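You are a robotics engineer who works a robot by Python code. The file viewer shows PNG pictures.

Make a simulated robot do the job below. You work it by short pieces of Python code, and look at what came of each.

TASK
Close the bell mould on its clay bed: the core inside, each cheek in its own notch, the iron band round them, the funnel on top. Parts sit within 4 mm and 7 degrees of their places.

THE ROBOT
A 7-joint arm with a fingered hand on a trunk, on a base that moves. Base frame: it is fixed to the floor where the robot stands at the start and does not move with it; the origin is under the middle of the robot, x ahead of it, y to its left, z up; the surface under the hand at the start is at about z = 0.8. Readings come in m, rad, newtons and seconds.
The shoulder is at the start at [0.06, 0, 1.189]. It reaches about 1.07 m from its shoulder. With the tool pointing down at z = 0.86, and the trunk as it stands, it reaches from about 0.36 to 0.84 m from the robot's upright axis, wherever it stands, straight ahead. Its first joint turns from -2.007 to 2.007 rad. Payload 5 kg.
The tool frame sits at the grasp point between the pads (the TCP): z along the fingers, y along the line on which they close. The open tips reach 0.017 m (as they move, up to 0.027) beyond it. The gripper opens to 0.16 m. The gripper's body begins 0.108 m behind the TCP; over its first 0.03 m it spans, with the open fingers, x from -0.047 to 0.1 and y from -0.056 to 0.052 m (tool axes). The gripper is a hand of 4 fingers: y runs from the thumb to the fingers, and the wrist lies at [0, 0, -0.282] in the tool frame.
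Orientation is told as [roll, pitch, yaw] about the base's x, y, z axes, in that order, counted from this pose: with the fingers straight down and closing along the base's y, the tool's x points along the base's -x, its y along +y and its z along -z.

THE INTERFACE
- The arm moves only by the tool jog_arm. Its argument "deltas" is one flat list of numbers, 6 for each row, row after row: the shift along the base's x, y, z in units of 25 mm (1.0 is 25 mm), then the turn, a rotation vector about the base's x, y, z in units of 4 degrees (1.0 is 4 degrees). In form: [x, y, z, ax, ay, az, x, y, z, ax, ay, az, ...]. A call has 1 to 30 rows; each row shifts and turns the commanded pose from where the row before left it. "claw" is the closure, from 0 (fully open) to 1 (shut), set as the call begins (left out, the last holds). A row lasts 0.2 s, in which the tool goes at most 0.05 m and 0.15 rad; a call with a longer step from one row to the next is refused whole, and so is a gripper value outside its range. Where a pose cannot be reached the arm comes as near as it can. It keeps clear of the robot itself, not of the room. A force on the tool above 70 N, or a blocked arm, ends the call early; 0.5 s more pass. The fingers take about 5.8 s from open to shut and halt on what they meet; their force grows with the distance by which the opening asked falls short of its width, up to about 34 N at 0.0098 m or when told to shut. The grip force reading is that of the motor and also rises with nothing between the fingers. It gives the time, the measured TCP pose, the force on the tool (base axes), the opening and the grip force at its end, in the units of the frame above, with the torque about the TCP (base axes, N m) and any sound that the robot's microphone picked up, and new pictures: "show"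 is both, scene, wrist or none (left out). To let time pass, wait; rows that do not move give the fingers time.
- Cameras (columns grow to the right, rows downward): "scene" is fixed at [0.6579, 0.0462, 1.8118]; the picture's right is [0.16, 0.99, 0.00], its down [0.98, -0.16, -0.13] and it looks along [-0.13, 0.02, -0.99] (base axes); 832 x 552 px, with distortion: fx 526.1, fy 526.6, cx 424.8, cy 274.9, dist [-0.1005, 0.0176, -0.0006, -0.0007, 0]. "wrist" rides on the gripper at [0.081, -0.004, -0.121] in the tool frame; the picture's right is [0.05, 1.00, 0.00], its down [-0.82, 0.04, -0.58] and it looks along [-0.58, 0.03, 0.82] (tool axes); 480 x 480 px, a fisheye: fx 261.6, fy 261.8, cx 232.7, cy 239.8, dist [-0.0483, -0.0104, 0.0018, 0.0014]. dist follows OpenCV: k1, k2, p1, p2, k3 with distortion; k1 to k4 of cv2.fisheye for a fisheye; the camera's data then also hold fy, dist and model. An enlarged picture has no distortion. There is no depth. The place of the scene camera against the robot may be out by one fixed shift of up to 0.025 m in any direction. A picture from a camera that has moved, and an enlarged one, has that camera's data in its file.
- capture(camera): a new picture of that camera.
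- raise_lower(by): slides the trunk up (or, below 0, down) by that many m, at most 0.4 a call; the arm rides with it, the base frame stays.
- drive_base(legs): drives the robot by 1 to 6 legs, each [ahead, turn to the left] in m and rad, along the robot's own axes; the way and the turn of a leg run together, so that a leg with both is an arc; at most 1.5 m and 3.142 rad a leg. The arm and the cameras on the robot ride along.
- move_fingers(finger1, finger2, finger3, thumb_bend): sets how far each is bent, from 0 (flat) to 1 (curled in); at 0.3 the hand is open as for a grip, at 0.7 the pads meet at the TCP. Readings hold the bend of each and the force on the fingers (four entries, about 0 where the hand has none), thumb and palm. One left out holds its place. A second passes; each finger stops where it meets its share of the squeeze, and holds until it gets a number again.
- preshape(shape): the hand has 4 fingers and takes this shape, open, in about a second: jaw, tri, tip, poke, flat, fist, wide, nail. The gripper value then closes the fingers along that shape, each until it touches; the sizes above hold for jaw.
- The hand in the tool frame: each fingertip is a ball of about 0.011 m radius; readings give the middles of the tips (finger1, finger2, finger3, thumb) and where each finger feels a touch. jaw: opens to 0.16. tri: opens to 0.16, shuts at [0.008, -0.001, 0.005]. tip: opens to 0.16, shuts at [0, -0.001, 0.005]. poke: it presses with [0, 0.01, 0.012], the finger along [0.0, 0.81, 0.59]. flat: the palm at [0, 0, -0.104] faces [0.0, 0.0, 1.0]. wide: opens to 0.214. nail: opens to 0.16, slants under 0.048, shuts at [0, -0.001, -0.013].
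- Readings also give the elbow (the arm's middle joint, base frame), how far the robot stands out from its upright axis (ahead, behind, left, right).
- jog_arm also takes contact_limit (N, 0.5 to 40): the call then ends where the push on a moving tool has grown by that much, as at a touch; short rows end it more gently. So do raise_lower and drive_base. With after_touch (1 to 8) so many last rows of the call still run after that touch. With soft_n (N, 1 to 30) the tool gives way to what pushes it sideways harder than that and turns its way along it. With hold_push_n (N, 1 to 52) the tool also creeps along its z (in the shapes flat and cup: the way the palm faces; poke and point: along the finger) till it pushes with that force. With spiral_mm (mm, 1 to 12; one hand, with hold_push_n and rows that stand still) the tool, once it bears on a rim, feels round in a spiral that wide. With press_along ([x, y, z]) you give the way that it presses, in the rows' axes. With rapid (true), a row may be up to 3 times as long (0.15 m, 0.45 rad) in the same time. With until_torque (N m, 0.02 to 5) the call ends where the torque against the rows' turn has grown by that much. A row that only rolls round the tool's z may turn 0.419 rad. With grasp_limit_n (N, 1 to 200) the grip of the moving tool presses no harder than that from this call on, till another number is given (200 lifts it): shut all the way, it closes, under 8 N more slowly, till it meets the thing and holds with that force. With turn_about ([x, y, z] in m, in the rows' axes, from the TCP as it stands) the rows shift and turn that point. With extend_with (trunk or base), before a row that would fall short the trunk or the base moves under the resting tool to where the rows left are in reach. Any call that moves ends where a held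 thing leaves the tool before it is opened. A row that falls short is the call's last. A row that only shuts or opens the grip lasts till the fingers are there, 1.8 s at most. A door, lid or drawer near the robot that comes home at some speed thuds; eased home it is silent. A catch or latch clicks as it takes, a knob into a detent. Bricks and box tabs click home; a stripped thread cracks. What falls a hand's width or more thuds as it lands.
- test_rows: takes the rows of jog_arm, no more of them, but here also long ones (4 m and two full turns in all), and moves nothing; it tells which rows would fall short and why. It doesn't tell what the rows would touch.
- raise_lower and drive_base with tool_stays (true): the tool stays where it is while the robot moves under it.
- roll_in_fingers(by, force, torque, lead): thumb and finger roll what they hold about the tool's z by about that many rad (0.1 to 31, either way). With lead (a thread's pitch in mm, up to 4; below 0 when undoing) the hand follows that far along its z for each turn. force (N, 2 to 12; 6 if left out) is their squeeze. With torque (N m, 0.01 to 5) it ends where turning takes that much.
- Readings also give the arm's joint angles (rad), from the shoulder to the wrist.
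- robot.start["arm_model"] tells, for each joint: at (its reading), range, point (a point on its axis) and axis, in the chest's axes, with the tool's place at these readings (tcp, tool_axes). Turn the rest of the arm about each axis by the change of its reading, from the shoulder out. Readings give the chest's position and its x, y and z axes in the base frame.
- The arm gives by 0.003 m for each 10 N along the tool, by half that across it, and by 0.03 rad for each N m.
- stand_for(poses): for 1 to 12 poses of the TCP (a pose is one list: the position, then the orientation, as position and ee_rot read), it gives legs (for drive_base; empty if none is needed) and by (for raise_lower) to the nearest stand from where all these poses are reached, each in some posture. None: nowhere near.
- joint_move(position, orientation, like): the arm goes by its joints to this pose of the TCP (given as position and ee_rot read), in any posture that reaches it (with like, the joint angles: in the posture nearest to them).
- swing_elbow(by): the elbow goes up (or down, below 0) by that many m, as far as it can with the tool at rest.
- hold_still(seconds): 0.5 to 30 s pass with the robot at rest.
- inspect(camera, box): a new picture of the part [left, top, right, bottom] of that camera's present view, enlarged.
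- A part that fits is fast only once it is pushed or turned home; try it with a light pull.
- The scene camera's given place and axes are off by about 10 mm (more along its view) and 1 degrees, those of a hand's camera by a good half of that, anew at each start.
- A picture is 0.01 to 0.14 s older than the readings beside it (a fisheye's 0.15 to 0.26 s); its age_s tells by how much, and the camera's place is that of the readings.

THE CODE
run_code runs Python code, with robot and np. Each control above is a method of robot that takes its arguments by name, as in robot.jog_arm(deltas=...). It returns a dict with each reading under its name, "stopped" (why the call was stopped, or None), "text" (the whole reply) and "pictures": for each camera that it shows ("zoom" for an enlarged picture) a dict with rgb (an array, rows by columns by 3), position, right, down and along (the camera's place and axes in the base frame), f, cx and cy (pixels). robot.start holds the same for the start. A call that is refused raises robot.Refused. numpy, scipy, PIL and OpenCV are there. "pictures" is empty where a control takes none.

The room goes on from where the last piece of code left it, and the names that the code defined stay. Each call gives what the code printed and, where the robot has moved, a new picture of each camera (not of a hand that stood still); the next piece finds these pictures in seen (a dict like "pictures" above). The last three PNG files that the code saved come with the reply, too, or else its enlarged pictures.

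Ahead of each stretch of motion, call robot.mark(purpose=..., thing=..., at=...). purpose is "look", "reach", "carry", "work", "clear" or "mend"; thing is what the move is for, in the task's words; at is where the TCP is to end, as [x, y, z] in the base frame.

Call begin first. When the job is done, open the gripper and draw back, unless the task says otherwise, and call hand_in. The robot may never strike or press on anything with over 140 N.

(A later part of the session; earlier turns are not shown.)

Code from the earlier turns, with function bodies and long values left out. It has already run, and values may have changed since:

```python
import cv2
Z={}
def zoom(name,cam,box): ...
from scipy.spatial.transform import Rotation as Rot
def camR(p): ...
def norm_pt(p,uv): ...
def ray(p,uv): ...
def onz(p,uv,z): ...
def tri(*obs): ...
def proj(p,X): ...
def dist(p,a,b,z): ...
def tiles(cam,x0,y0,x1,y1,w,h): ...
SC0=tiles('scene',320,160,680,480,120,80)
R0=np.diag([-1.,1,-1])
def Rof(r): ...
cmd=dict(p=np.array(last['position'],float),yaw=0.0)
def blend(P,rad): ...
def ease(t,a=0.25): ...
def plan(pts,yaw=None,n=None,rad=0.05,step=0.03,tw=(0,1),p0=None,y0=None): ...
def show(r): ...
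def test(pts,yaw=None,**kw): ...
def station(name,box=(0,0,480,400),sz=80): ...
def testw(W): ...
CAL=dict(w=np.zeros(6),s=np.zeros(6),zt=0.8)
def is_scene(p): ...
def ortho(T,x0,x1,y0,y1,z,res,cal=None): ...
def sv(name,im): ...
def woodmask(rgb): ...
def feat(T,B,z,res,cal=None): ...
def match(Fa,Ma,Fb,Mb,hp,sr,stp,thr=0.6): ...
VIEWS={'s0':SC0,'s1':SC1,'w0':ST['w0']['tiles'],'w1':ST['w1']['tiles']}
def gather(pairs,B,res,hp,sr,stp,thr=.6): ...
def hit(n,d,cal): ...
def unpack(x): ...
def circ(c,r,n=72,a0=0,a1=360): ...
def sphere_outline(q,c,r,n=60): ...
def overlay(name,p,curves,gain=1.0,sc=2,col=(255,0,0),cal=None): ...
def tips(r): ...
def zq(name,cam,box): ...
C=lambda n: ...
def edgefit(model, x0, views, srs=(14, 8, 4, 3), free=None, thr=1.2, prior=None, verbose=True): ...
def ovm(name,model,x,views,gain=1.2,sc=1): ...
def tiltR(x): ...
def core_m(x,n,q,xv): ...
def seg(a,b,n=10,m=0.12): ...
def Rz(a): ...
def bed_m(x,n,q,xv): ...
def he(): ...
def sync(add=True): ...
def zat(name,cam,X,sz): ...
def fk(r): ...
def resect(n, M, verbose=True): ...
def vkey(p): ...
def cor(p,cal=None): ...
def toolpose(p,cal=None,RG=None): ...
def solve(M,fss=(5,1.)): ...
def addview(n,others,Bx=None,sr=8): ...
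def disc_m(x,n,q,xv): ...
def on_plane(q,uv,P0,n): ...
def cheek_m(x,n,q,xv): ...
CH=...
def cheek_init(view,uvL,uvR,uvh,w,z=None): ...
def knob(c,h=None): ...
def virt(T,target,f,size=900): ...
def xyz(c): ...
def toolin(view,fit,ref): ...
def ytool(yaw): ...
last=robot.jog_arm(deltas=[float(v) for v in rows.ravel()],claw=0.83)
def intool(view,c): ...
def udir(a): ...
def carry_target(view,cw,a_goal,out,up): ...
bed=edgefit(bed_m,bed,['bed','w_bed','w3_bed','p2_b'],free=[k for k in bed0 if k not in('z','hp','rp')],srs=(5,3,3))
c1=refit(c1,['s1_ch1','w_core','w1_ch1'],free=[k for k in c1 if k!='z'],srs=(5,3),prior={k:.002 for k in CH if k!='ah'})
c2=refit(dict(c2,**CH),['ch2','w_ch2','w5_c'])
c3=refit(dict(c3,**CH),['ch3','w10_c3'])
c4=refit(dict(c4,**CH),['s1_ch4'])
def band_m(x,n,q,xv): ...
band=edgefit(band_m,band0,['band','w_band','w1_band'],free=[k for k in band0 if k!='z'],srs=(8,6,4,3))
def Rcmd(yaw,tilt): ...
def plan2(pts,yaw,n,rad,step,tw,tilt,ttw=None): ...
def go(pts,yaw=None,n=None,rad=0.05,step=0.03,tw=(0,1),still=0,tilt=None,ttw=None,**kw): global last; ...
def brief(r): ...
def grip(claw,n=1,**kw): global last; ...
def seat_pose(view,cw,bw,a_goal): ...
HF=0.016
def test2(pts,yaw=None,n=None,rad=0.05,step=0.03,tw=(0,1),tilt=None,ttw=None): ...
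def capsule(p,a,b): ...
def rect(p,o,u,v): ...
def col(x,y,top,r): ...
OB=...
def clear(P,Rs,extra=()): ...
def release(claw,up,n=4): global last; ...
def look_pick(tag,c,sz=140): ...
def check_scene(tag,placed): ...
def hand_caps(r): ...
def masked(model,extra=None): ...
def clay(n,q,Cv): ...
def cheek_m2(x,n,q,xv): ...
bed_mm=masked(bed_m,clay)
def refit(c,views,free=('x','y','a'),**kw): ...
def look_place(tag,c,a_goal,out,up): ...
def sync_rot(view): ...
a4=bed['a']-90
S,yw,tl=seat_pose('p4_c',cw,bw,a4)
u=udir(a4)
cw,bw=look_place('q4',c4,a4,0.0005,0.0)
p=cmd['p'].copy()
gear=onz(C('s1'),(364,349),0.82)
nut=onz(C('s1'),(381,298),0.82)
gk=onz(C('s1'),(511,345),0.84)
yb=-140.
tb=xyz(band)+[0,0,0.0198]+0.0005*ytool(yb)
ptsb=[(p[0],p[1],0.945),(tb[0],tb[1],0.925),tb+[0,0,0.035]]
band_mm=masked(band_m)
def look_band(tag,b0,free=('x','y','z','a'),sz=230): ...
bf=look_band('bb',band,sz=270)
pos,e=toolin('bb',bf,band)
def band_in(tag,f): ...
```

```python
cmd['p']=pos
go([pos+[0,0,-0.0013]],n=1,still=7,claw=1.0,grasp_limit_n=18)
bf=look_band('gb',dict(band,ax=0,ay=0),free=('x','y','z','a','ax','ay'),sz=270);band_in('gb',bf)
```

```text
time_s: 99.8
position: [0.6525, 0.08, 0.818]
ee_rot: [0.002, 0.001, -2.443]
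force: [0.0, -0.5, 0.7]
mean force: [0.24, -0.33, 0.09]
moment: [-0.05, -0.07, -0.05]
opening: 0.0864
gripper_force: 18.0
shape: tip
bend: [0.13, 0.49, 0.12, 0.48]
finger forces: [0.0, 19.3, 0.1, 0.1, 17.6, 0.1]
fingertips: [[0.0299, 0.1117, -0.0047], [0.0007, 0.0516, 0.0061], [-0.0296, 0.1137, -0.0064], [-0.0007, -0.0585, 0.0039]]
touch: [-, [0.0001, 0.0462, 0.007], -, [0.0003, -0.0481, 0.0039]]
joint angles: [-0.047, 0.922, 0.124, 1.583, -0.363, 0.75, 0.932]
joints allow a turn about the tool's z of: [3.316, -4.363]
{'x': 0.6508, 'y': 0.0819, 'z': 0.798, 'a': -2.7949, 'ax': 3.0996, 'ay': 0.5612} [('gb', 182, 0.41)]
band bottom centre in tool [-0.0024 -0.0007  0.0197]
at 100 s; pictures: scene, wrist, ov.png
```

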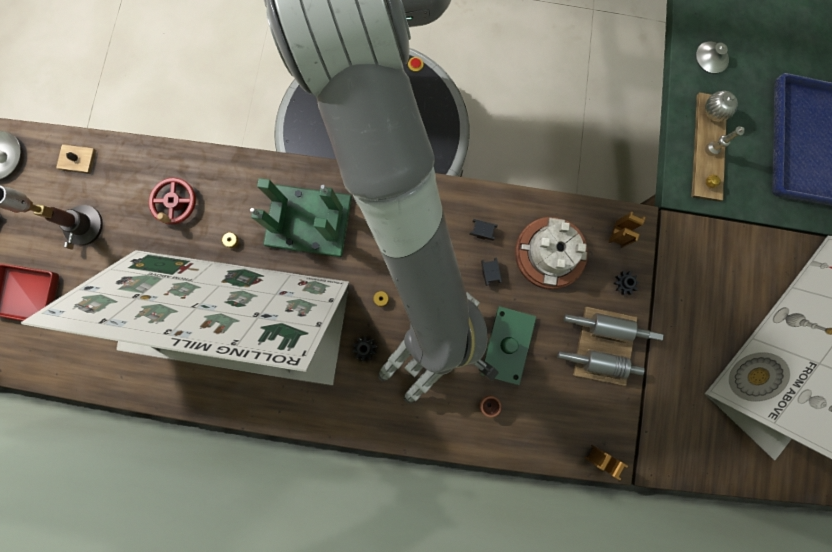

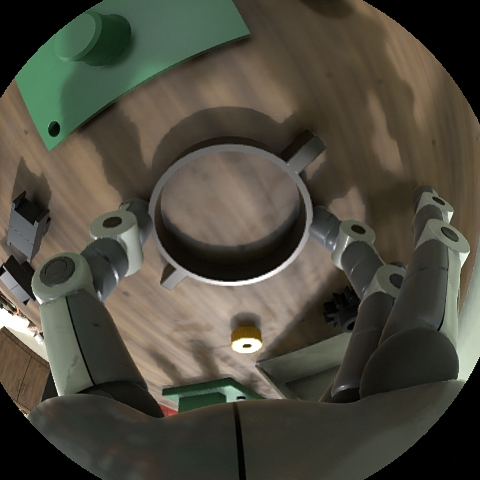

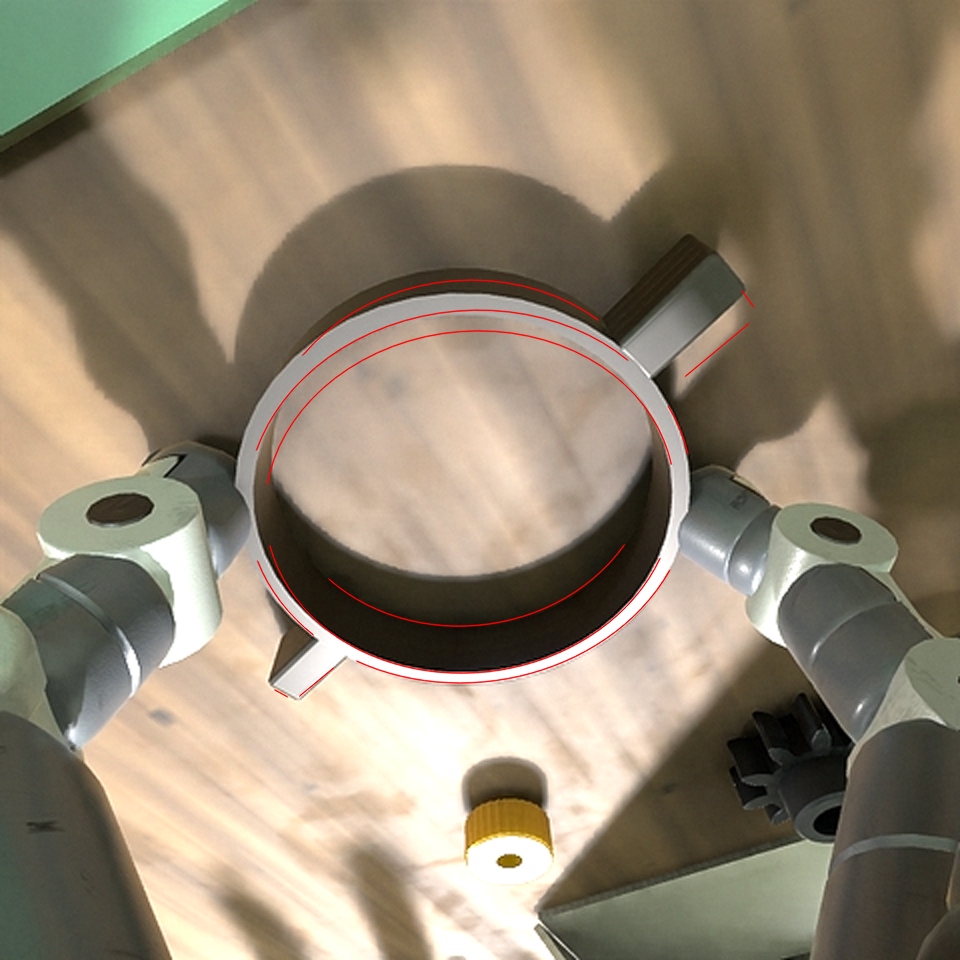

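```python
def held_band(tag,rel,relyaw,new=True):
    if new: zq(tag,'wrist',[125,105,345,325])
    ps,Rt=toolpose(Z[tag]);X=ps+Rt@np.array(rel);yw=Rot.from_matrix(Rt@R0).as_euler('xyz',degrees=True)[2]
    f=edgefit(band_mm,dict(band,x=X[0],y=X[1],z=X[2],a=yw+relyaw,ax=0,ay=0),[tag],free=['x','y','z','a','ax','ay'],srs=(7,6,5,4,3,2))
    band_in(tag,f);return f,Rt.T@(xyz(f)-ps)
bf,relb=held_band('gb',[0,-0.001,0.0185],139.7,False)
assert abs(bf['ax'])<2 and abs(bf['ay'])<2
yb2=cmd['yaw']+bed['a'];Mc=xyz(bed)+0.0004*udir(bed['a']+90)
t=Mc+[0,0,HF+0.078+0.008]-Rcmd(yb2,(0,0)).as_matrix()@R0@relb;print(t)
robot.mark(purpose='carry',thing='iron band',at=[float(v) for v in t-[0,0,0.064]])
p=cmd['p'].copy()
go([(p[0],p[1],0.95),(t[0],t[1],0.95),t],yb2,n=18,rad=[0.08,0.024],tw=(0.2,0.85),still=1)
bf,relb=held_band('pb',relb,139.7)
def mould_m(x,n,q,xv):
    o=xyz(x);out=[]
    for k,(dr,dt) in enumerate(CHO):
        R=Rz(x['a']+90*k);c=o+R@[dr,dt,HF]
        cl=Rz(xv['a']+90*k).T@(q['position']-xyz(xv))
        out+=[c+circ([0,0,CH['H']],CH['rt'],10,a0,a0+20)@R.T for a0 in(-42,22)]+[c+circ([0,0,CH['H']],CH['rh'],8,-35,35)@R.T]
    return out
CHO=[(.0009,-.0002),(.0008,.0002),(.0009,.0001),(0,-.0003)];mould_mm=masked(mould_m)
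zat('pb_b','wrist',xyz(bed)+[0,0,0.04],190)
bw=edgefit(bed_mm,dict(bed,pin=0),['pb_b'],free=['x','y','z','a'],srs=(8,5,3,2),thr=0.7)
mw=edgefit(mould_mm,{k:bw[k] for k in 'xyza'},['pb_b'],free=['x','y','z'],srs=(5,3,2))
print('band - bed',(xyz(bf)-xyz(bw))*1000,'band - mould',(xyz(bf)-xyz(mw))*1000)
sv('ov',np.concatenate([overlay(None,Z['pb'],band_mm(bf,'pb',C('pb'),bf),1.1,2),overlay(None,Z['pb_b'],bed_mm(bw,'pb_b',C('pb_b'),bw)+mould_mm(mw,'pb_b',C('pb_b'),mw),1.1,2,col=(0,255,255))],1))
```

```text
{'x': 0.6517, 'y': 0.0842, 'z': 0.7995, 'a': -0.1986, 'ax': -0.1106, 'ay': -0.0765} [('gb', 222, 0.16)]
band bottom centre in tool [-0.0002 -0.0019  0.0183]
[0.5334 0.3155 0.9201]
time_s: 103.9
position: [0.5347, 0.3161, 0.9181]
ee_rot: [0.0, -0.001, -2.743]
force: [-0.3, 0.8, -3.7]
moment: [0.0, -0.01, 0.02]
opening: 0.0983
gripper_force: 18.1
shape: tip
bend: [0.26, 0.49, 0.27, 0.44]
finger forces: [0.0, 17.6, 0.1, 0.1, 17.4, 0.1]
fingertips: [[0.0305, 0.0956, 0.0047], [0.0007, 0.0516, 0.0061], [-0.03, 0.0944, 0.0038], [-0.0007, -0.0585, 0.0039]]
touch: [-, [-0.0003, 0.0452, 0.0062], -, [0.0003, -0.0484, 0.0035]]
joint angles: [-0.511, 0.686, 0.094, 1.719, -0.314, 0.862, 1.597]
joints allow a turn about the tool's z of: [2.793, -5.061]
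{'x': 0.5339, 'y': 0.3174, 'z': 0.9015, 'a': -17.5865, 'ax': 0.9958, 'ay': 0.5206} [('pb', 220, 0.2)]
band bottom centre in tool [-0.0003 -0.0016  0.0173]
{'x': 0.5332, 'y': 0.3176, 'z': 0.8006, 'a': -18.3124} [('pb_b', 74, 0.16)]
{'x': 0.5335, 'y': 0.3178, 'z': 0.801} [('pb_b', 91, 0.23)]
band - bed [  0.7143  -0.2058 100.9036] band - mould [  0.4402  -0.3912 100.5698]
at 104 s; pictures: scene, wrist, ov.png
```

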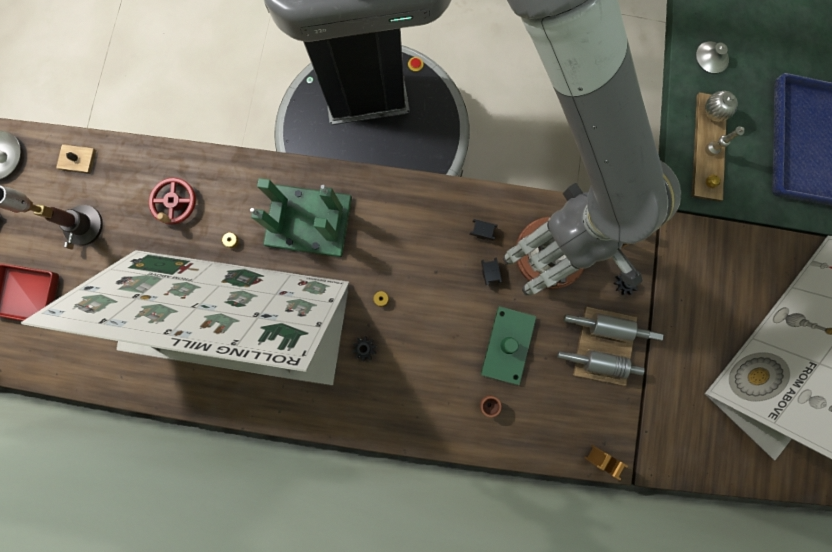

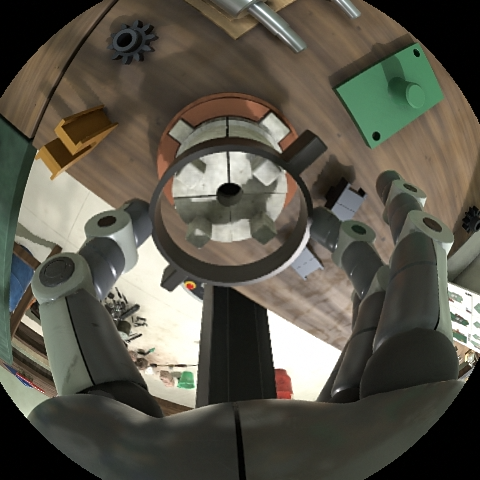

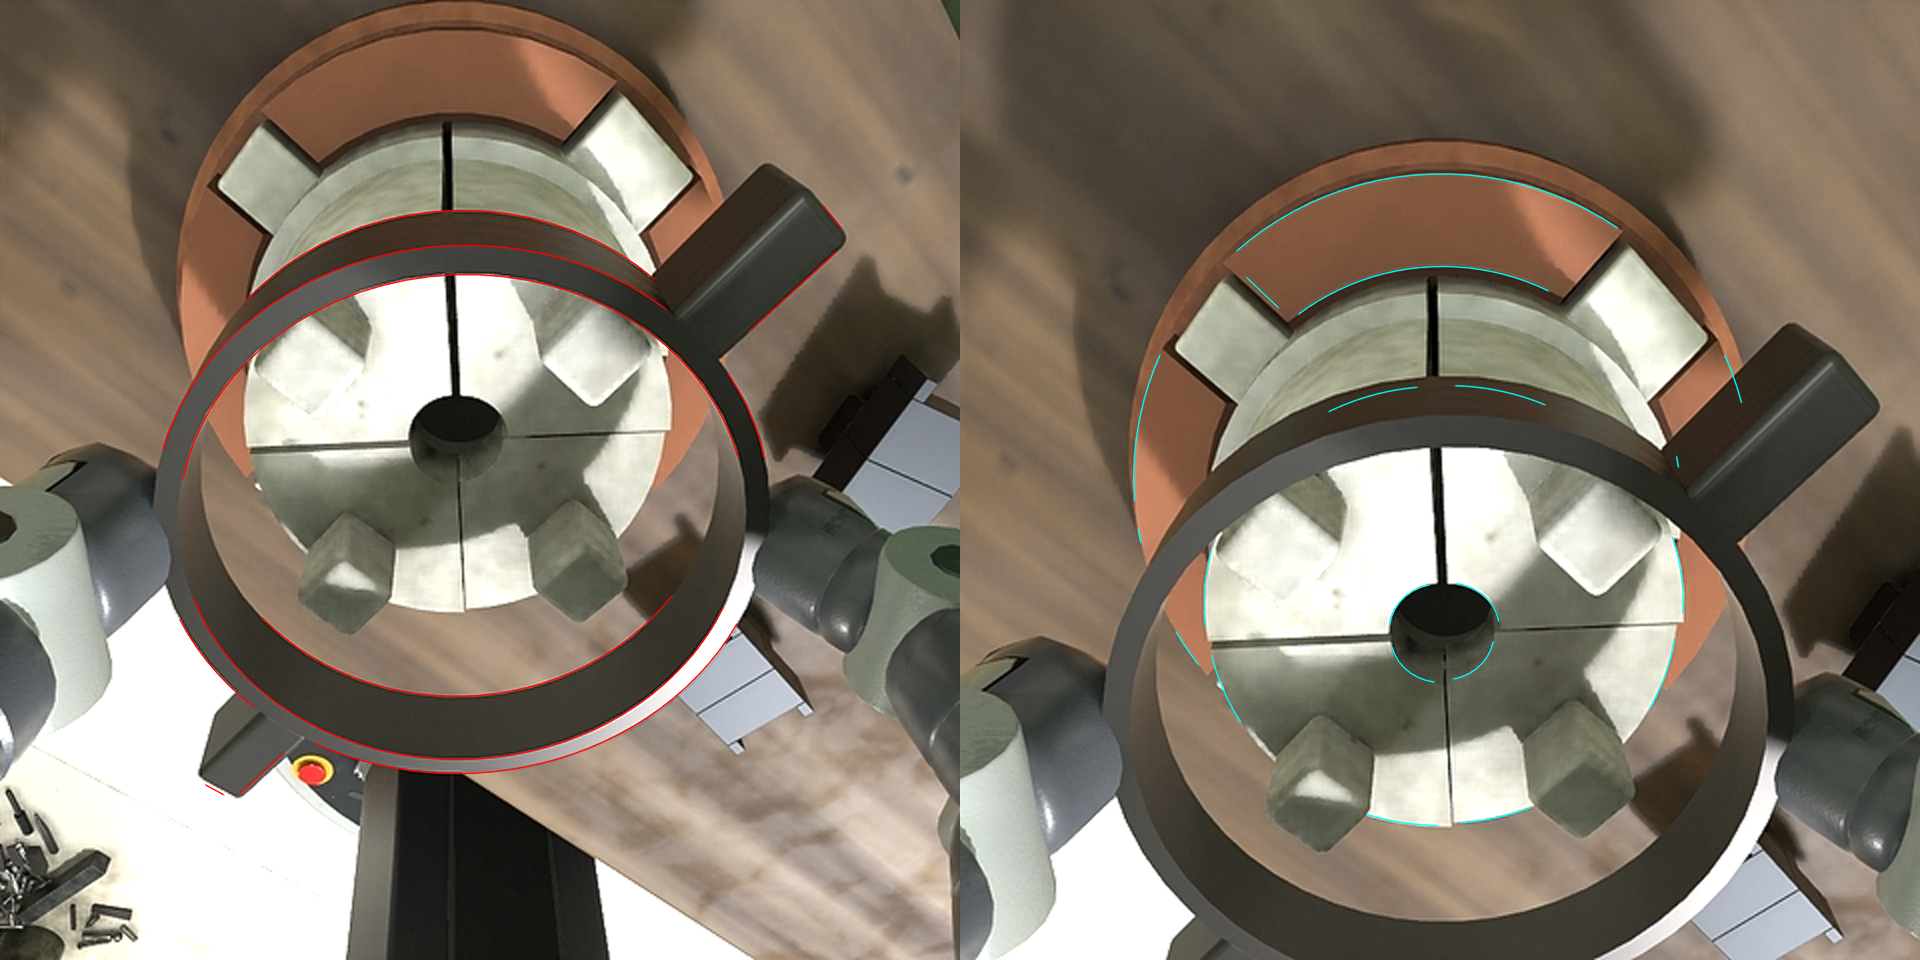

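```python
print('block2',tri((C('bed'),(90,304)),(C('w1'),(302.5,47.5))))
best=[]
for zz in np.arange(0.81,0.85,0.002):
    a_,_=ortho(SC0,0.52,0.572,0.175,0.22,zz,0.0003);b_,_=ortho(VIEWS['w0'],0.52,0.572,0.175,0.22,zz,0.0003);c_,_=ortho(VIEWS['w10'],0.52,0.572,0.175,0.22,zz,0.0003)
    e=[cv2.GaussianBlur(np.hypot(*np.gradient(np.log(i.mean(2)+5))),(0,0),1).ravel() for i in (a_,b_,c_)]
    best.append((round(zz,3),round(np.corrcoef(e)[np.triu_indices(3,1)].mean(),2)))
print(best)
```

```text
block2 (array([0.5262, 0.211 , 0.8196]), [0.0006, 0.0006])
[(np.float64(0.81), np.float64(0.07)), (np.float64(0.812), np.float64(0.07)), (np.float64(0.814), np.float64(0.11)), (np.float64(0.816), np.float64(0.11)), (np.float64(0.818), np.float64(0.13)), (np.float64(0.82), np.float64(0.11)), (np.float64(0.822), np.float64(0.13)), (np.float64(0.824), np.float64(0.19)), (np.float64(0.826), np.float64(0.36)), (np.float64(0.828), np.float64(0.17)), (np.float64(0.83), np.float64(0.11)), (np.float64(0.832), np.float64(0.08)), (np.float64(0.834), np.float64(0.05)), (np.float64(0.836), np.float64(0.04)), (np.float64(0.838), np.float64(0.03)), (np.float64(0.84), np.float64(0.0)), (np.float64(0.842), np.float64(-0.02)), (np.float64(0.844), np.float64(-0.05)), (np.float64(0.846), np.float64(-0.07)), (np.float64(0.848), np.float64(-0.07))]
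at 104 s; pictures: none, as the robot has not moved
```

```python
ps,Rt=toolpose(Z['pb']);cmd['p']=ps+xyz(bed)-(xyz(bw)+xyz(mw))/2
S=Mc+[0,0,HF+0.022]+tiltR(bf).T@(ps-xyz(bf));print(cmd,S)
go([S+[0,0,0.05],S+[0,0,-0.001]],n=14,rad=0.008,tw=(0,0.35),tilt=cmd['tilt']-[bf['ax'],bf['ay']],contact_limit=11,still=2)
bf,relb=held_band('qb',relb,139.7)
zat('qb_b','wrist',xyz(bed)+[0,0,0.04],250)
bw=edgefit(bed_mm,dict(bed,pin=0),['qb_b'],free=['x','y','z'],srs=(8,5,3,2),thr=0.7)
print('band - bed',(xyz(bf)-xyz(bw))*1000)
sv('ov',np.concatenate([overlay(None,Z['qb'],band_mm(bf,'qb',C('qb'),bf),1.1,2),overlay(None,Z['qb_b'],bed_mm(bw,'qb_b',C('qb_b'),bw),1.1,2,col=(0,255,255))],1))
```

```text
{'p': array([0.5339, 0.3151, 0.918 ]), 'yaw': -157.35400379431155, 'tilt': array([0., 0.])} [0.5333 0.3161 0.8552]
time_s: 107.5
position: [0.5339, 0.3154, 0.8556]
ee_rot: [0.02, -0.002, -2.744]
force: [0.2, -0.2, -1.5]
mean force: [-0.75, 0.07, -0.82]
moment: [-0.02, 0.02, -0.01]
opening: 0.0983
gripper_force: 18.4
shape: tip
bend: [0.26, 0.49, 0.27, 0.44]
finger forces: [0.0, 17.4, 0.0, 0.0, 17.7, 0.0]
fingertips: [[0.0305, 0.0956, 0.0047], [0.0007, 0.0516, 0.0061], [-0.03, 0.0944, 0.0038], [-0.0007, -0.0585, 0.0039]]
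touch: [-, [-0.0006, 0.0452, 0.0057], -, [0.0002, -0.0475, 0.004]]
joint angles: [-0.532, 0.803, 0.086, 1.705, -0.326, 0.749, 1.676]
joints allow a turn about the tool's z of: [2.618, -5.061]
{'x': 0.532, 'y': 0.3174, 'z': 0.8372, 'a': -17.1394, 'ax': -0.909, 'ay': -0.0488} [('qb', 147, 0.38)]
band bottom centre in tool [-0.0004 -0.0013  0.0171]
{'x': 0.5322, 'y': 0.3166, 'z': 0.7992} [('qb_b', 56, 0.16)]
band - bed [-0.1959  0.7574 38.0601]
at 108 s; pictures: scene, wrist, ov.png
```

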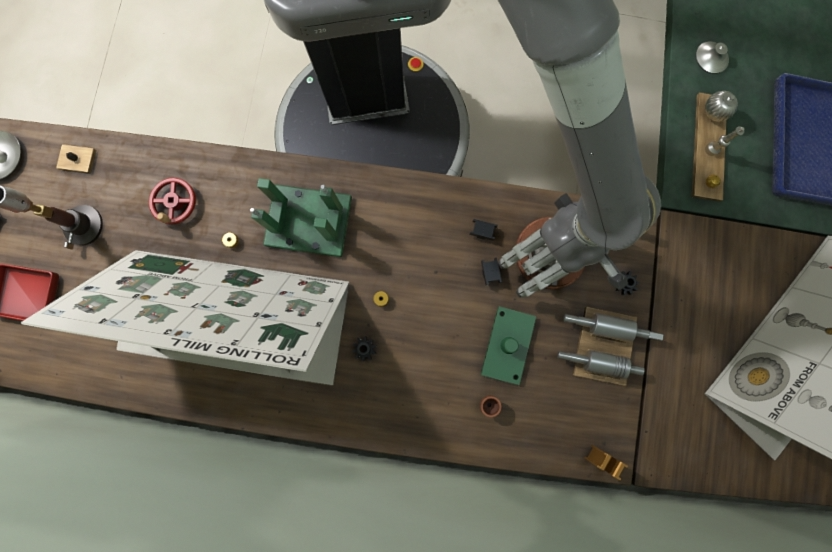

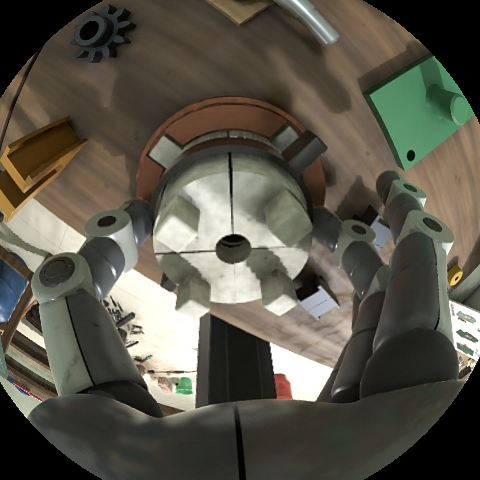

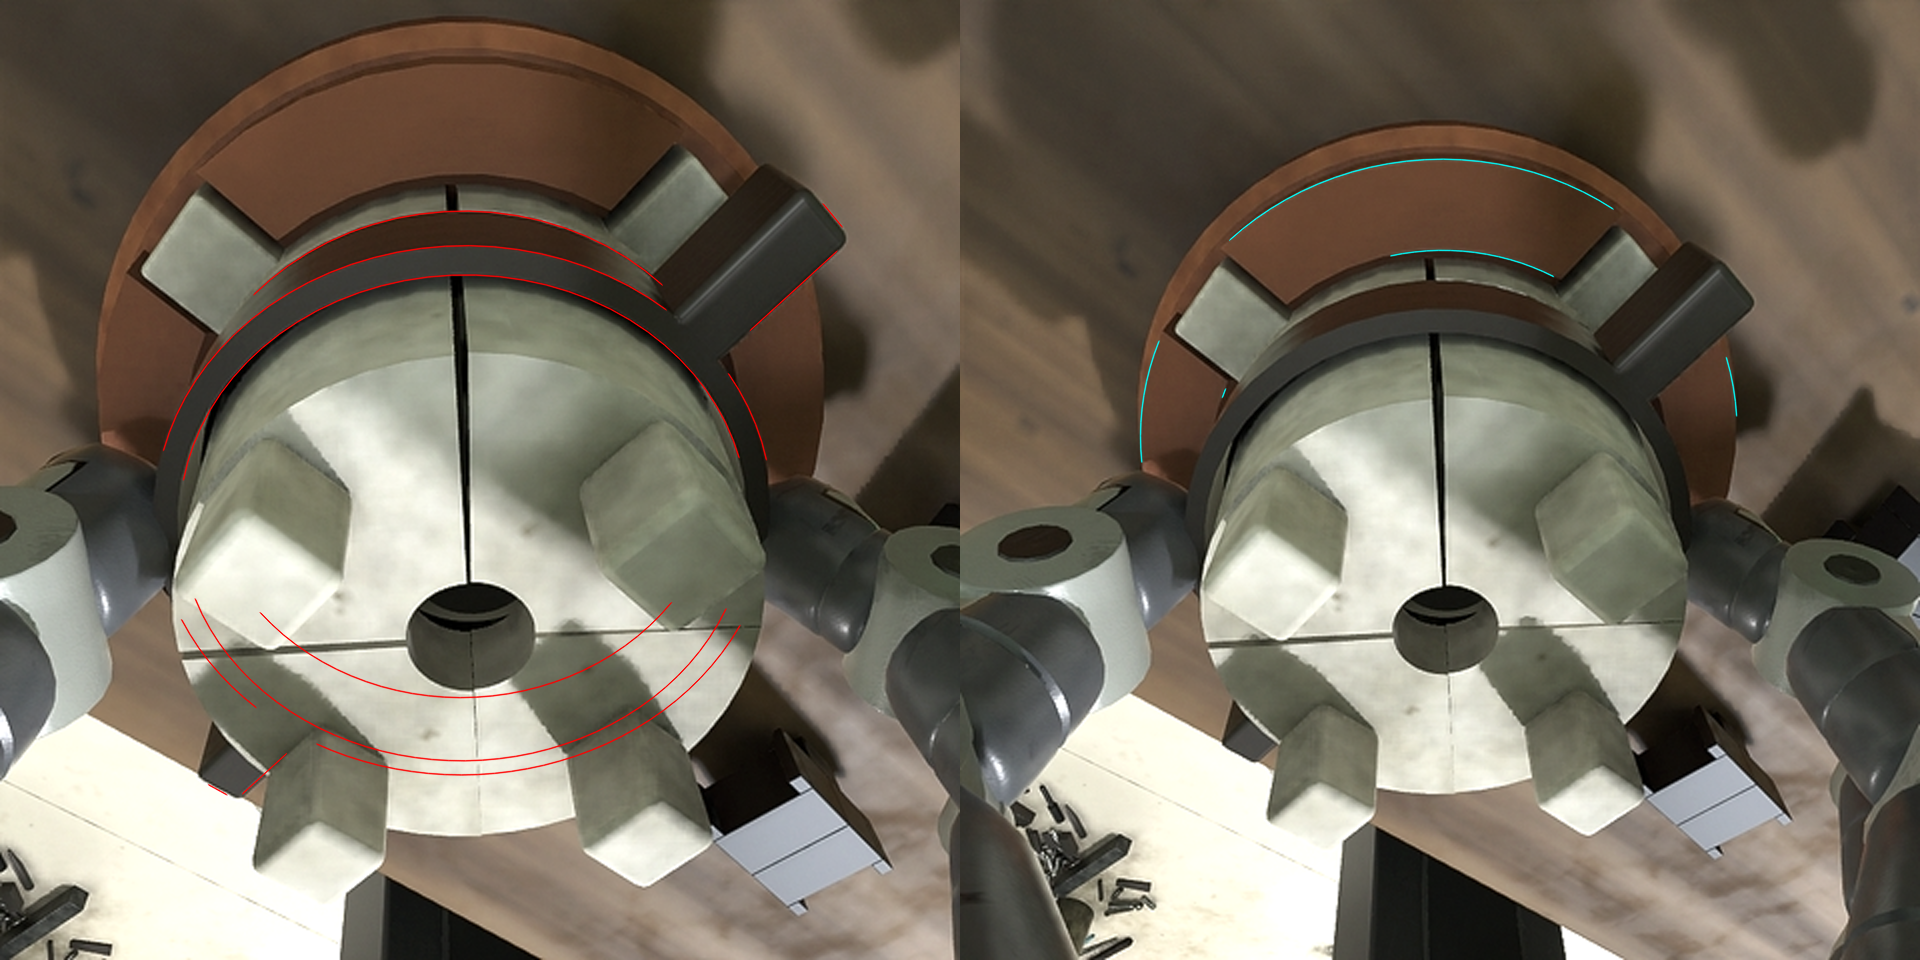

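```python
t=cmd['p']+[-0.0002,0,-0.002]
robot.mark(purpose='work',thing='iron band',at=[float(v) for v in t])
go([t],n=2,still=3,contact_limit=9)
zq('rb','wrist',[125,105,345,325]);sv('a',cv2.resize(Z['rb']['rgb'],None,fx=2,fy=2,interpolation=cv2.INTER_CUBIC))
def fun_top(x,n,q,xv):
    o=xyz(x);R=tiltR(x)
    return [o+circ([0,0,x['h']],x[k],60)@R.T for k in('ro','ri')]
ft=tri((C('funnel'),(398,263)),(C('w_fun'),(240,261)));print(ft)
addview('w11',['s0','s1'])
fun=edgefit(fun_top,dict(x=ft[0][0],y=ft[0][1],z=CAL['zt'],h=ft[0][2]-CAL['zt'],ro=.018,ri=.0148),['funnel','w_fun','w1_fun','w10_fun','w11_fun'],free=['x','y','h','ro','ri'],srs=(8,6,4,3))
ims=[]
for n in ('w1_fun','w10_fun','w11_fun','w_fun'):
    ims.append(overlay(None,Z[n],fun_top(fun,0,0,0)+[circ(xyz(fun),.007),circ(xyz(fun)+[0,0,.01],.0125),circ(xyz(fun)+[0,0,fun['h']-.014],.018)],1.5,2)[150:810,100:960])
sv('ov',np.concatenate([np.concatenate(ims[:2],1),np.concatenate(ims[2:],1)],0))
```

```text
time_s: 108.7
position: [0.5337, 0.3156, 0.8551]
ee_rot: [0.02, -0.002, -2.744]
force: [-1.1, -1.4, 6.1]
mean force: [1.41, -0.85, 2.63]
moment: [0.01, 0.0, -0.04]
opening: 0.0984
gripper_force: 17.9
shape: tip
bend: [0.26, 0.49, 0.27, 0.44]
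finger forces: [0.1, 18.2, 0.0, 0.0, 17.2, 0.1]
fingertips: [[0.0305, 0.0956, 0.0047], [0.0, 0.0529, 0.0061], [-0.03, 0.0944, 0.0038], [-0.0007, -0.0585, 0.0039]]
touch: [-, [-0.0008, 0.0452, 0.0056], -, [0.0, -0.048, 0.0035]]
joint angles: [-0.532, 0.805, 0.084, 1.705, -0.325, 0.747, 1.677]
joints allow a turn about the tool's z of: [2.618, -5.061]
(array([0.7907, 0.1514, 0.8356]), [0.0001, 0.0001])
w [-0.0024  0.0028  0.0012 -0.0053  0.0055  0.0151] s [-0.0038  0.0022  0.0305 -0.0092  0.0107 -0.0053] zt 0.7989302546207071 fkb [-0.0005 -0.0005  0.0008] 
sd [0.0002 0.0006 0.0009 0.0004 0.0007 0.0008 0.0007 0.0008 0.0012 0.0007 0.0007 0.0009 0.0011]
w0 [-0.0983 -0.2055 -0.5365 -0.4442  0.6546 -1.1248] [ 0.5888 -0.0384  1.0757]
w1 [-0.3007 -0.2981  0.3926  0.0225  0.1432  0.4586] [0.4733 0.0948 0.919 ]
w10 [-0.9702 -0.829  -2.1101  2.1    -2.1482  0.8954] [0.5668 0.306  0.912 ]
w11 [-0.6872 -0.5746  1.1285 -0.0097 -0.1671  0.3041] [0.8507 0.2503 0.9065]
w2 [ 0.5734 -0.4841 -1.2098  1.1177  1.0157  0.3412] [0.4862 0.0989 0.8318]
w3 [0.8899 0.4906 1.845  0.1705 2.1409 0.5715] [0.5312 0.3179 0.871 ]
w5 [ 0.1895 -0.0352 -0.5924  0.779  -1.1127 -1.2531] [ 0.7583 -0.0654  0.9139]
{('s0', 'w0'): (1125, 0.22), ('s1', 'w0'): (981, 0.24), ('s0', 'w1'): (496, 0.23), ('s1', 'w1'): (346, 0.26), ('w0', 'w1'): (551, 0.38), ('s0', 'w2'): (264, 0.27), ('w1', 'w2'): (250, 0.16), ('w0', 'w2'): (264, 0.34), ('s0', 'w3'): (279, 0.37), ('s1', 'w3'): (273, 0.38), ('w0', 'w3'): (266, 0.5), ('w1', 'w3'): (163, 0.3), ('s0', 'w5'): (285, 0.23), ('s1', 'w5'): (373, 0.21), ('w0', 'w5'): (360, 0.25), ('s0', 'w10'): (539, 0.26), ('s1', 'w10'): (470, 0.26), ('w3', 'w10'): (401, 0.27), ('s0', 'w11'): (350, 0.31), ('s1', 'w11'): (382, 0.23)}
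{'x': 0.7905, 'y': 0.1511, 'h': 0.0361, 'ro': 0.018, 'ri': 0.015} [('funnel', 120, 0.26), ('w_fun', 120, 0.09), ('w1_fun', 111, 0.2), ('w10_fun', 99, 0.13), ('w11_fun', 120, 0.35)]
at 109 s; pictures: scene, wrist, a.png, ov.png
```

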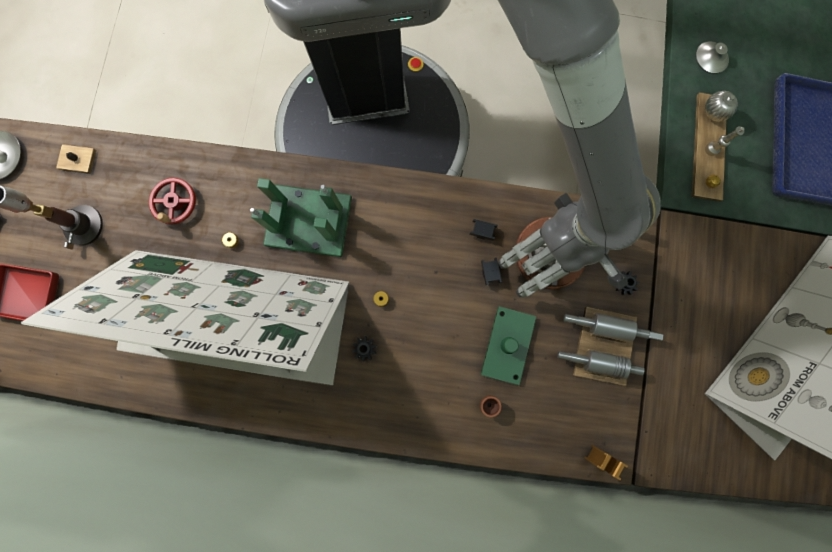

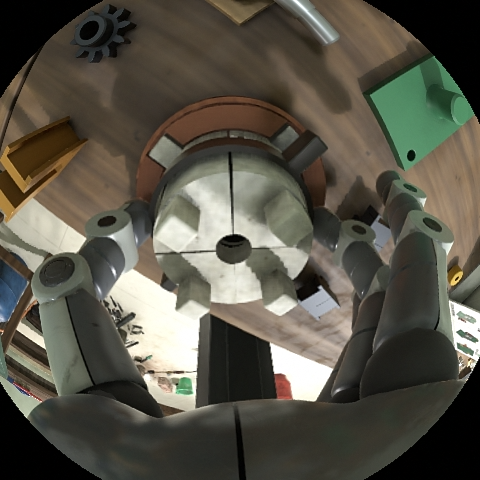

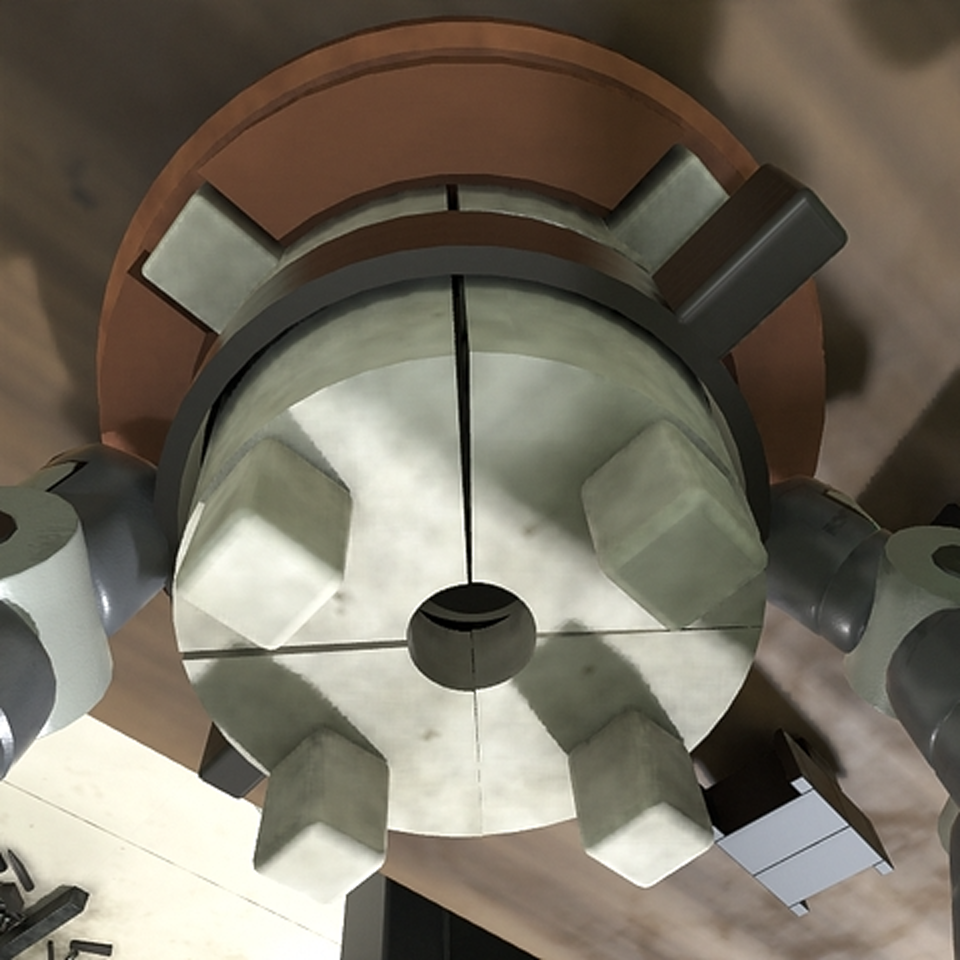

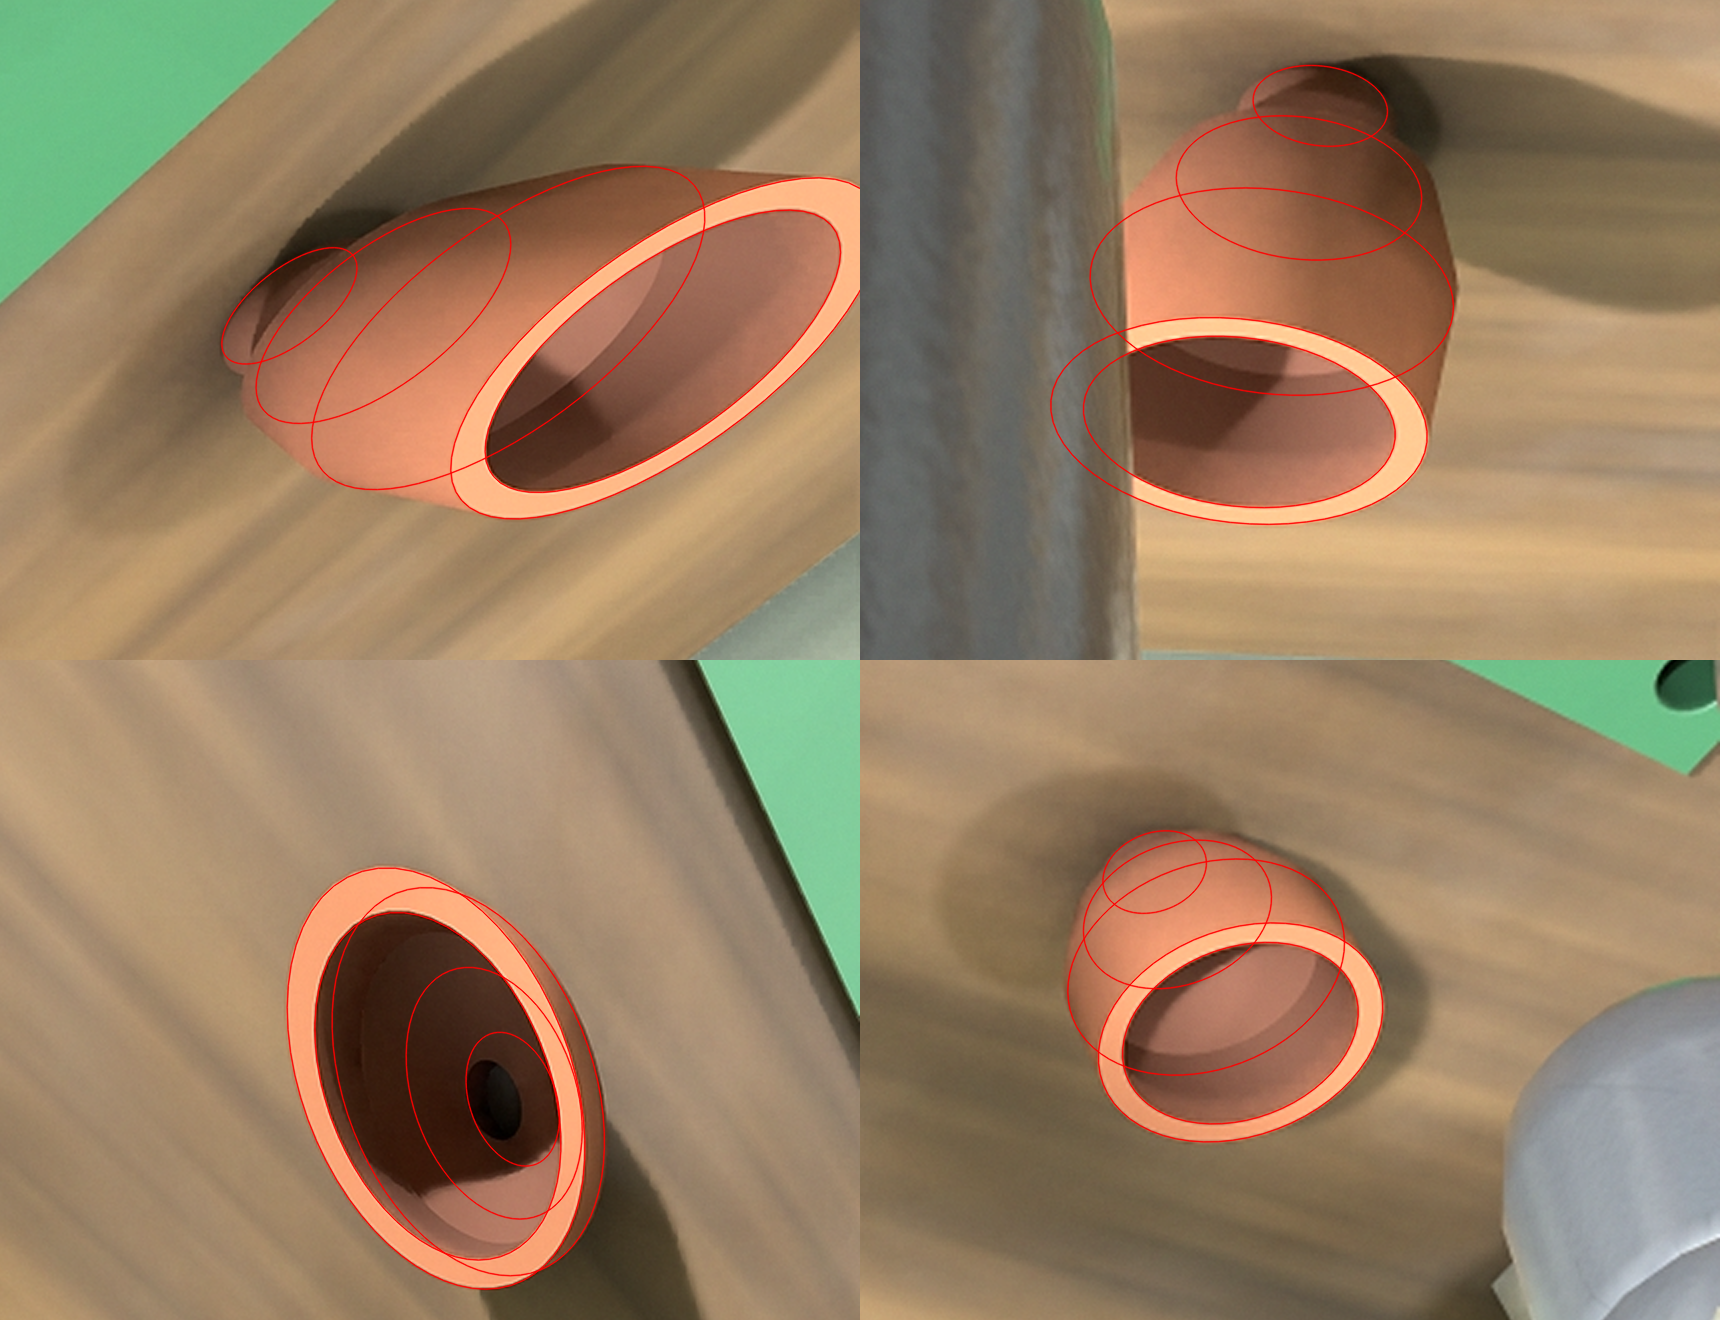

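```python
bed['z']=CAL['zt'];bed=edgefit(bed_m,bed,['bed','w_bed','w3_bed','p2_b'],free=['x','y','a'],srs=(5,3,3))
zat('rb_b','wrist',xyz(bed)+[0,0,0.04],250)
bw=edgefit(bed_mm,dict(bed,pin=0),['rb_b'],free=['x','y','z'],srs=(8,5,3,2),thr=0.7)
cmd['p']=toolpose(Z['rb_b'])[0]+xyz(bed)-xyz(bw)+[0,0,-0.0018];sync_rot('rb_b');p=cmd['p'].copy()
yf=-168.;tf=xyz(fun)+[0,0,0.036]+0.0006*ytool(yf)
sav=dict(cmd);cmd['p']=np.array([p[0],p[1],0.925])
ptsf=[(p[0]+0.03,p[1]-0.02,0.935),(tf[0]-0.003,tf[1],0.905),tf+[0,0,0.03]]
rows,P,Y,_,Rs=plan2(ptsf,yf,14,[0.03,0.035],.03,(0,0.7),(0,0));clear(P,Rs);clear([tf],[Rcmd(yf,(0,0))])
cmd.update(sav)
test2([(p[0],p[1],0.925)]+ptsf+[tf],yf,n=24,rad=0.01,tilt=(0,0))
```

```text
{'x': 0.5322, 'y': 0.3165, 'a': -17.3275} [('bed', 244, 0.13), ('w_bed', 257, 0.13), ('w3_bed', 228, 0.16), ('p2_b', 240, 0.15)]
{'x': 0.5319, 'y': 0.3168, 'z': 0.798} [('rb_b', 59, 0.15)]
{'p': array([0.5329, 0.3164, 0.853 ]), 'yaw': -157.23205509569814, 'tilt': array([-1.0004, -0.3539])}
[('wall', (0.027, 14, (0.03, 0.125, -0.015))), ('plateknob', (0.046, 9, (0, -0.03, 0.004))), ('orangeA', (0.075, 0, (0, -0.03, 0.004))), ('rollers', (0.092, 6, (0, -0.03, 0.004))), ('gear', (0.121, 14, (-0.03, 0.125, -0.015)))]
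[('wall', (0.027, 0, (0.03, 0.125, -0.015))), ('plateknob', (0.06, 0, (0, -0.04, -0.021))), ('gear', (0.116, 0, (-0.03, 0.125, -0.015))), ('orangeB', (0.132, 0, (0, -0.061, -0.056))), ('rollers', (0.132, 0, (0, -0.061, -0.056)))]
24 rows, max step 0.024628135496047414 0.5635471673365182
every row is in reach
fingertips at the last pose, as now bent (base frame): [[0.84, 0.063, 0.831], [0.802, 0.098, 0.83], [0.781, 0.052, 0.832], [0.779, 0.207, 0.831]]
[('wall', (0.025, 20, (0.03, 0.125, -0.015))), ('orangeA', (0.038, 0, (0, -0.061, -0.056))), ('plateknob', (0.045, 15, (0, -0.03, 0.004))), ('rollers', (0.092, 11, (0, -0.03, 0.004))), ('gear', (0.116, 24, (-0.03, 0.125, -0.015)))]
at 109 s; pictures: scene, wrist, 433_zoom.png
```

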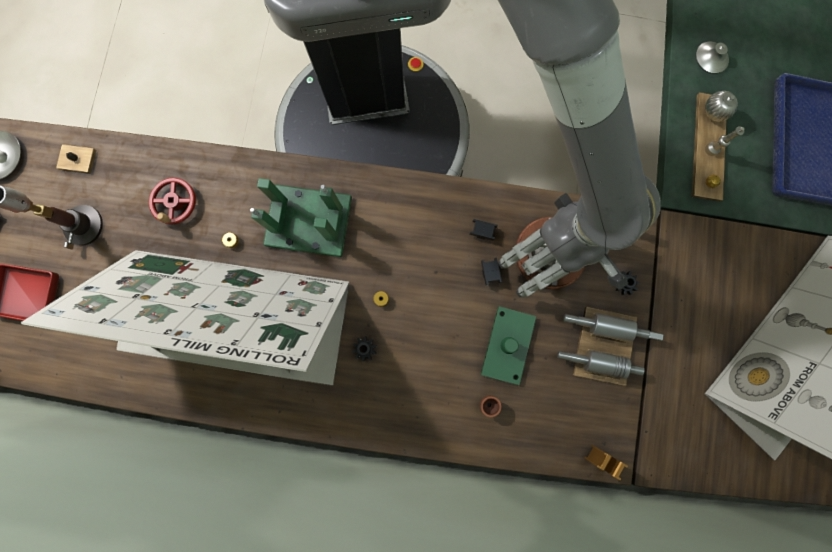

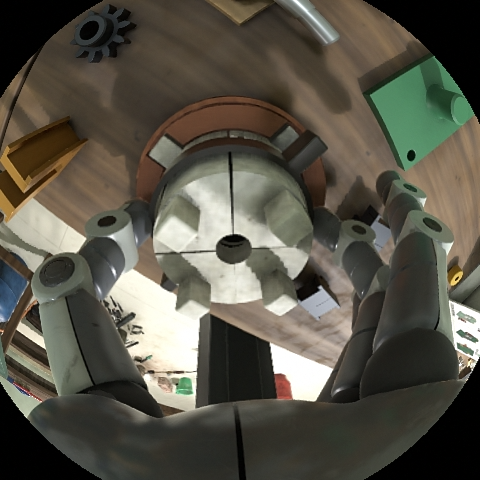

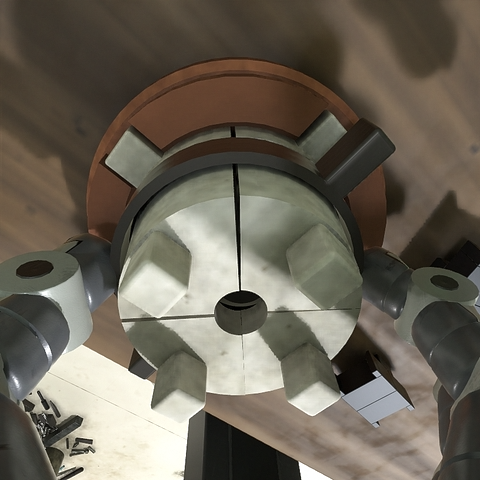

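```python
robot.mark(purpose='clear',thing='iron band',at=[float(p[0]),float(p[1]),0.92])
release(0.29,0.002)
assert last['gripper_force']<1 and max(last['finger forces'])<1
go([(p[0],p[1],0.92)],n=5)
robot.mark(purpose='reach',thing='funnel',at=[float(v) for v in tf])
go(ptsf,yf,n=14,rad=[0.03,0.035],tw=(0,0.7),tilt=(0,0),claw=0.67,still=1)
def fun_m(x,n,q,xv):
    o=xyz(x);R=tiltR(x);cl=tiltR(xv).T@(q['position']-xyz(xv));ac=np.degrees(np.arctan2(cl[1],cl[0]))
    out=[circ([0,0,x['h']],x[k],60) for k in('ro','ri')]+[circ([0,0,x['hi']],x['rii'],24,ac+125,ac+235)]
    out+=[circ([0,0,x['hc']],x['ro'],8,ac+s*55,ac+s*78) for s in(-1,1)]
    return [o+c@R.T for c in out]
fun_mm=masked(fun_m)
zat('af','wrist',xyz(fun)+[0,0,.025],110)
ff=edgefit(fun_top,fun,['af'],free=['x','y','z'],srs=(12,8,6,4,3))
ff=edgefit(fun_mm,dict(ff,hi=.022,rii=.015,hc=.021),['af'],free=['hi','hc'],srs=(10,6,4,3),thr=.6)
ovm('ov',fun_mm,ff,['af'],1.3,2)
pos,e=toolin('af',dict(ff,a=0),dict(fun,a=0))
check_scene('s12',[(c2,0),(c3,1),(c1,2),(c4,3)])
```

```text
time_s: 110.0
position: [0.534, 0.3159, 0.8539]
ee_rot: [0.02, -0.002, -2.744]
force: [1.5, -0.1, 0.4]
mean force: [0.17, -0.09, -0.13]
moment: [0.0, -0.02, 0.0]
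opening: 0.1205
gripper_force: 0.0
shape: tip
bend: [0.06, 0.42, 0.04, 0.39]
finger forces: [0.0, 0.0, 0.0, 0.0, 0.0, 0.1]
fingertips: [[0.0304, 0.1196, -0.0111], [-0.0003, 0.0672, 0.0056], [-0.0304, 0.1214, -0.0115], [-0.0003, -0.0701, 0.0048]]
joint angles: [-0.534, 0.805, 0.084, 1.705, -0.325, 0.749, 1.677]
joints allow a turn about the tool's z of: [2.618, -5.061]
time_s: 111.6
position: [0.5312, 0.3163, 0.9194]
ee_rot: [0.02, -0.002, -2.744]
force: [0.4, 0.0, 0.0]
moment: [0.0, -0.05, -0.03]
opening: 0.113
gripper_force: 0.0
shape: tip
bend: [0.01, 0.42, 0.02, 0.42]
finger forces: [0.0, 0.1, 0.0, 0.0, 0.0, 0.1]
fingertips: [[0.03, 0.1247, -0.014], [-0.0003, 0.0672, 0.0056], [-0.03, 0.1256, -0.0151], [-0.0003, -0.0694, 0.0044]]
joint angles: [-0.534, 0.684, 0.086, 1.716, -0.337, 0.874, 1.621]
joints allow a turn about the tool's z of: [2.793, -5.061]
time_s: 114.8
position: [0.7922, 0.1492, 0.8643]
ee_rot: [0.002, -0.004, -2.933]
force: [0.1, -0.4, -0.1]
moment: [-0.01, 0.02, -0.02]
opening: 0.0523
gripper_force: 0.1
shape: tip
bend: [0.02, 0.57, 0.02, 0.57]
finger forces: [0.0, 0.1, 0.0, 0.0, 0.1, 0.1]
fingertips: [[0.03, 0.1247, -0.014], [-0.0002, 0.0364, 0.0059], [-0.0296, 0.1228, -0.0129], [0.0004, -0.0395, 0.0051]]
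joint angles: [-0.194, 1.216, 0.017, 0.813, -0.387, 1.312, 1.203]
joints allow a turn about the tool's z of: [2.094, -4.363]
{'x': 0.7905, 'y': 0.1529, 'z': 0.7964} [('af', 120, 0.07)]
{'hi': 0.0209, 'hc': 0.0202} [('af', 157, 0.08)]
tool [0.7907 0.1489 0.8674] [  -0.0228   -0.15   -168.1413] cmd {'p': array([0.7906, 0.1506, 0.8649]), 'yaw': -168.0, 'tilt': array([0., 0.])}
{'x': 0.5322, 'y': 0.3165, 'a': -17.3367} [('s12', 230, 0.21)]
notch 0 radial,tang mm [0.3871 1.1035] yaw -1.450232230110121
notch 1 radial,tang mm [ 0.9858 -0.0658] yaw 0.18656978349387998
notch 2 radial,tang mm [ 0.6489 -0.0715] yaw 0.3306636264825613
notch 3 radial,tang mm [-0.3636 -0.7312] yaw 0.3248630589988295
at 115 s; pictures: scene, wrist, ov.png, sc.png
```

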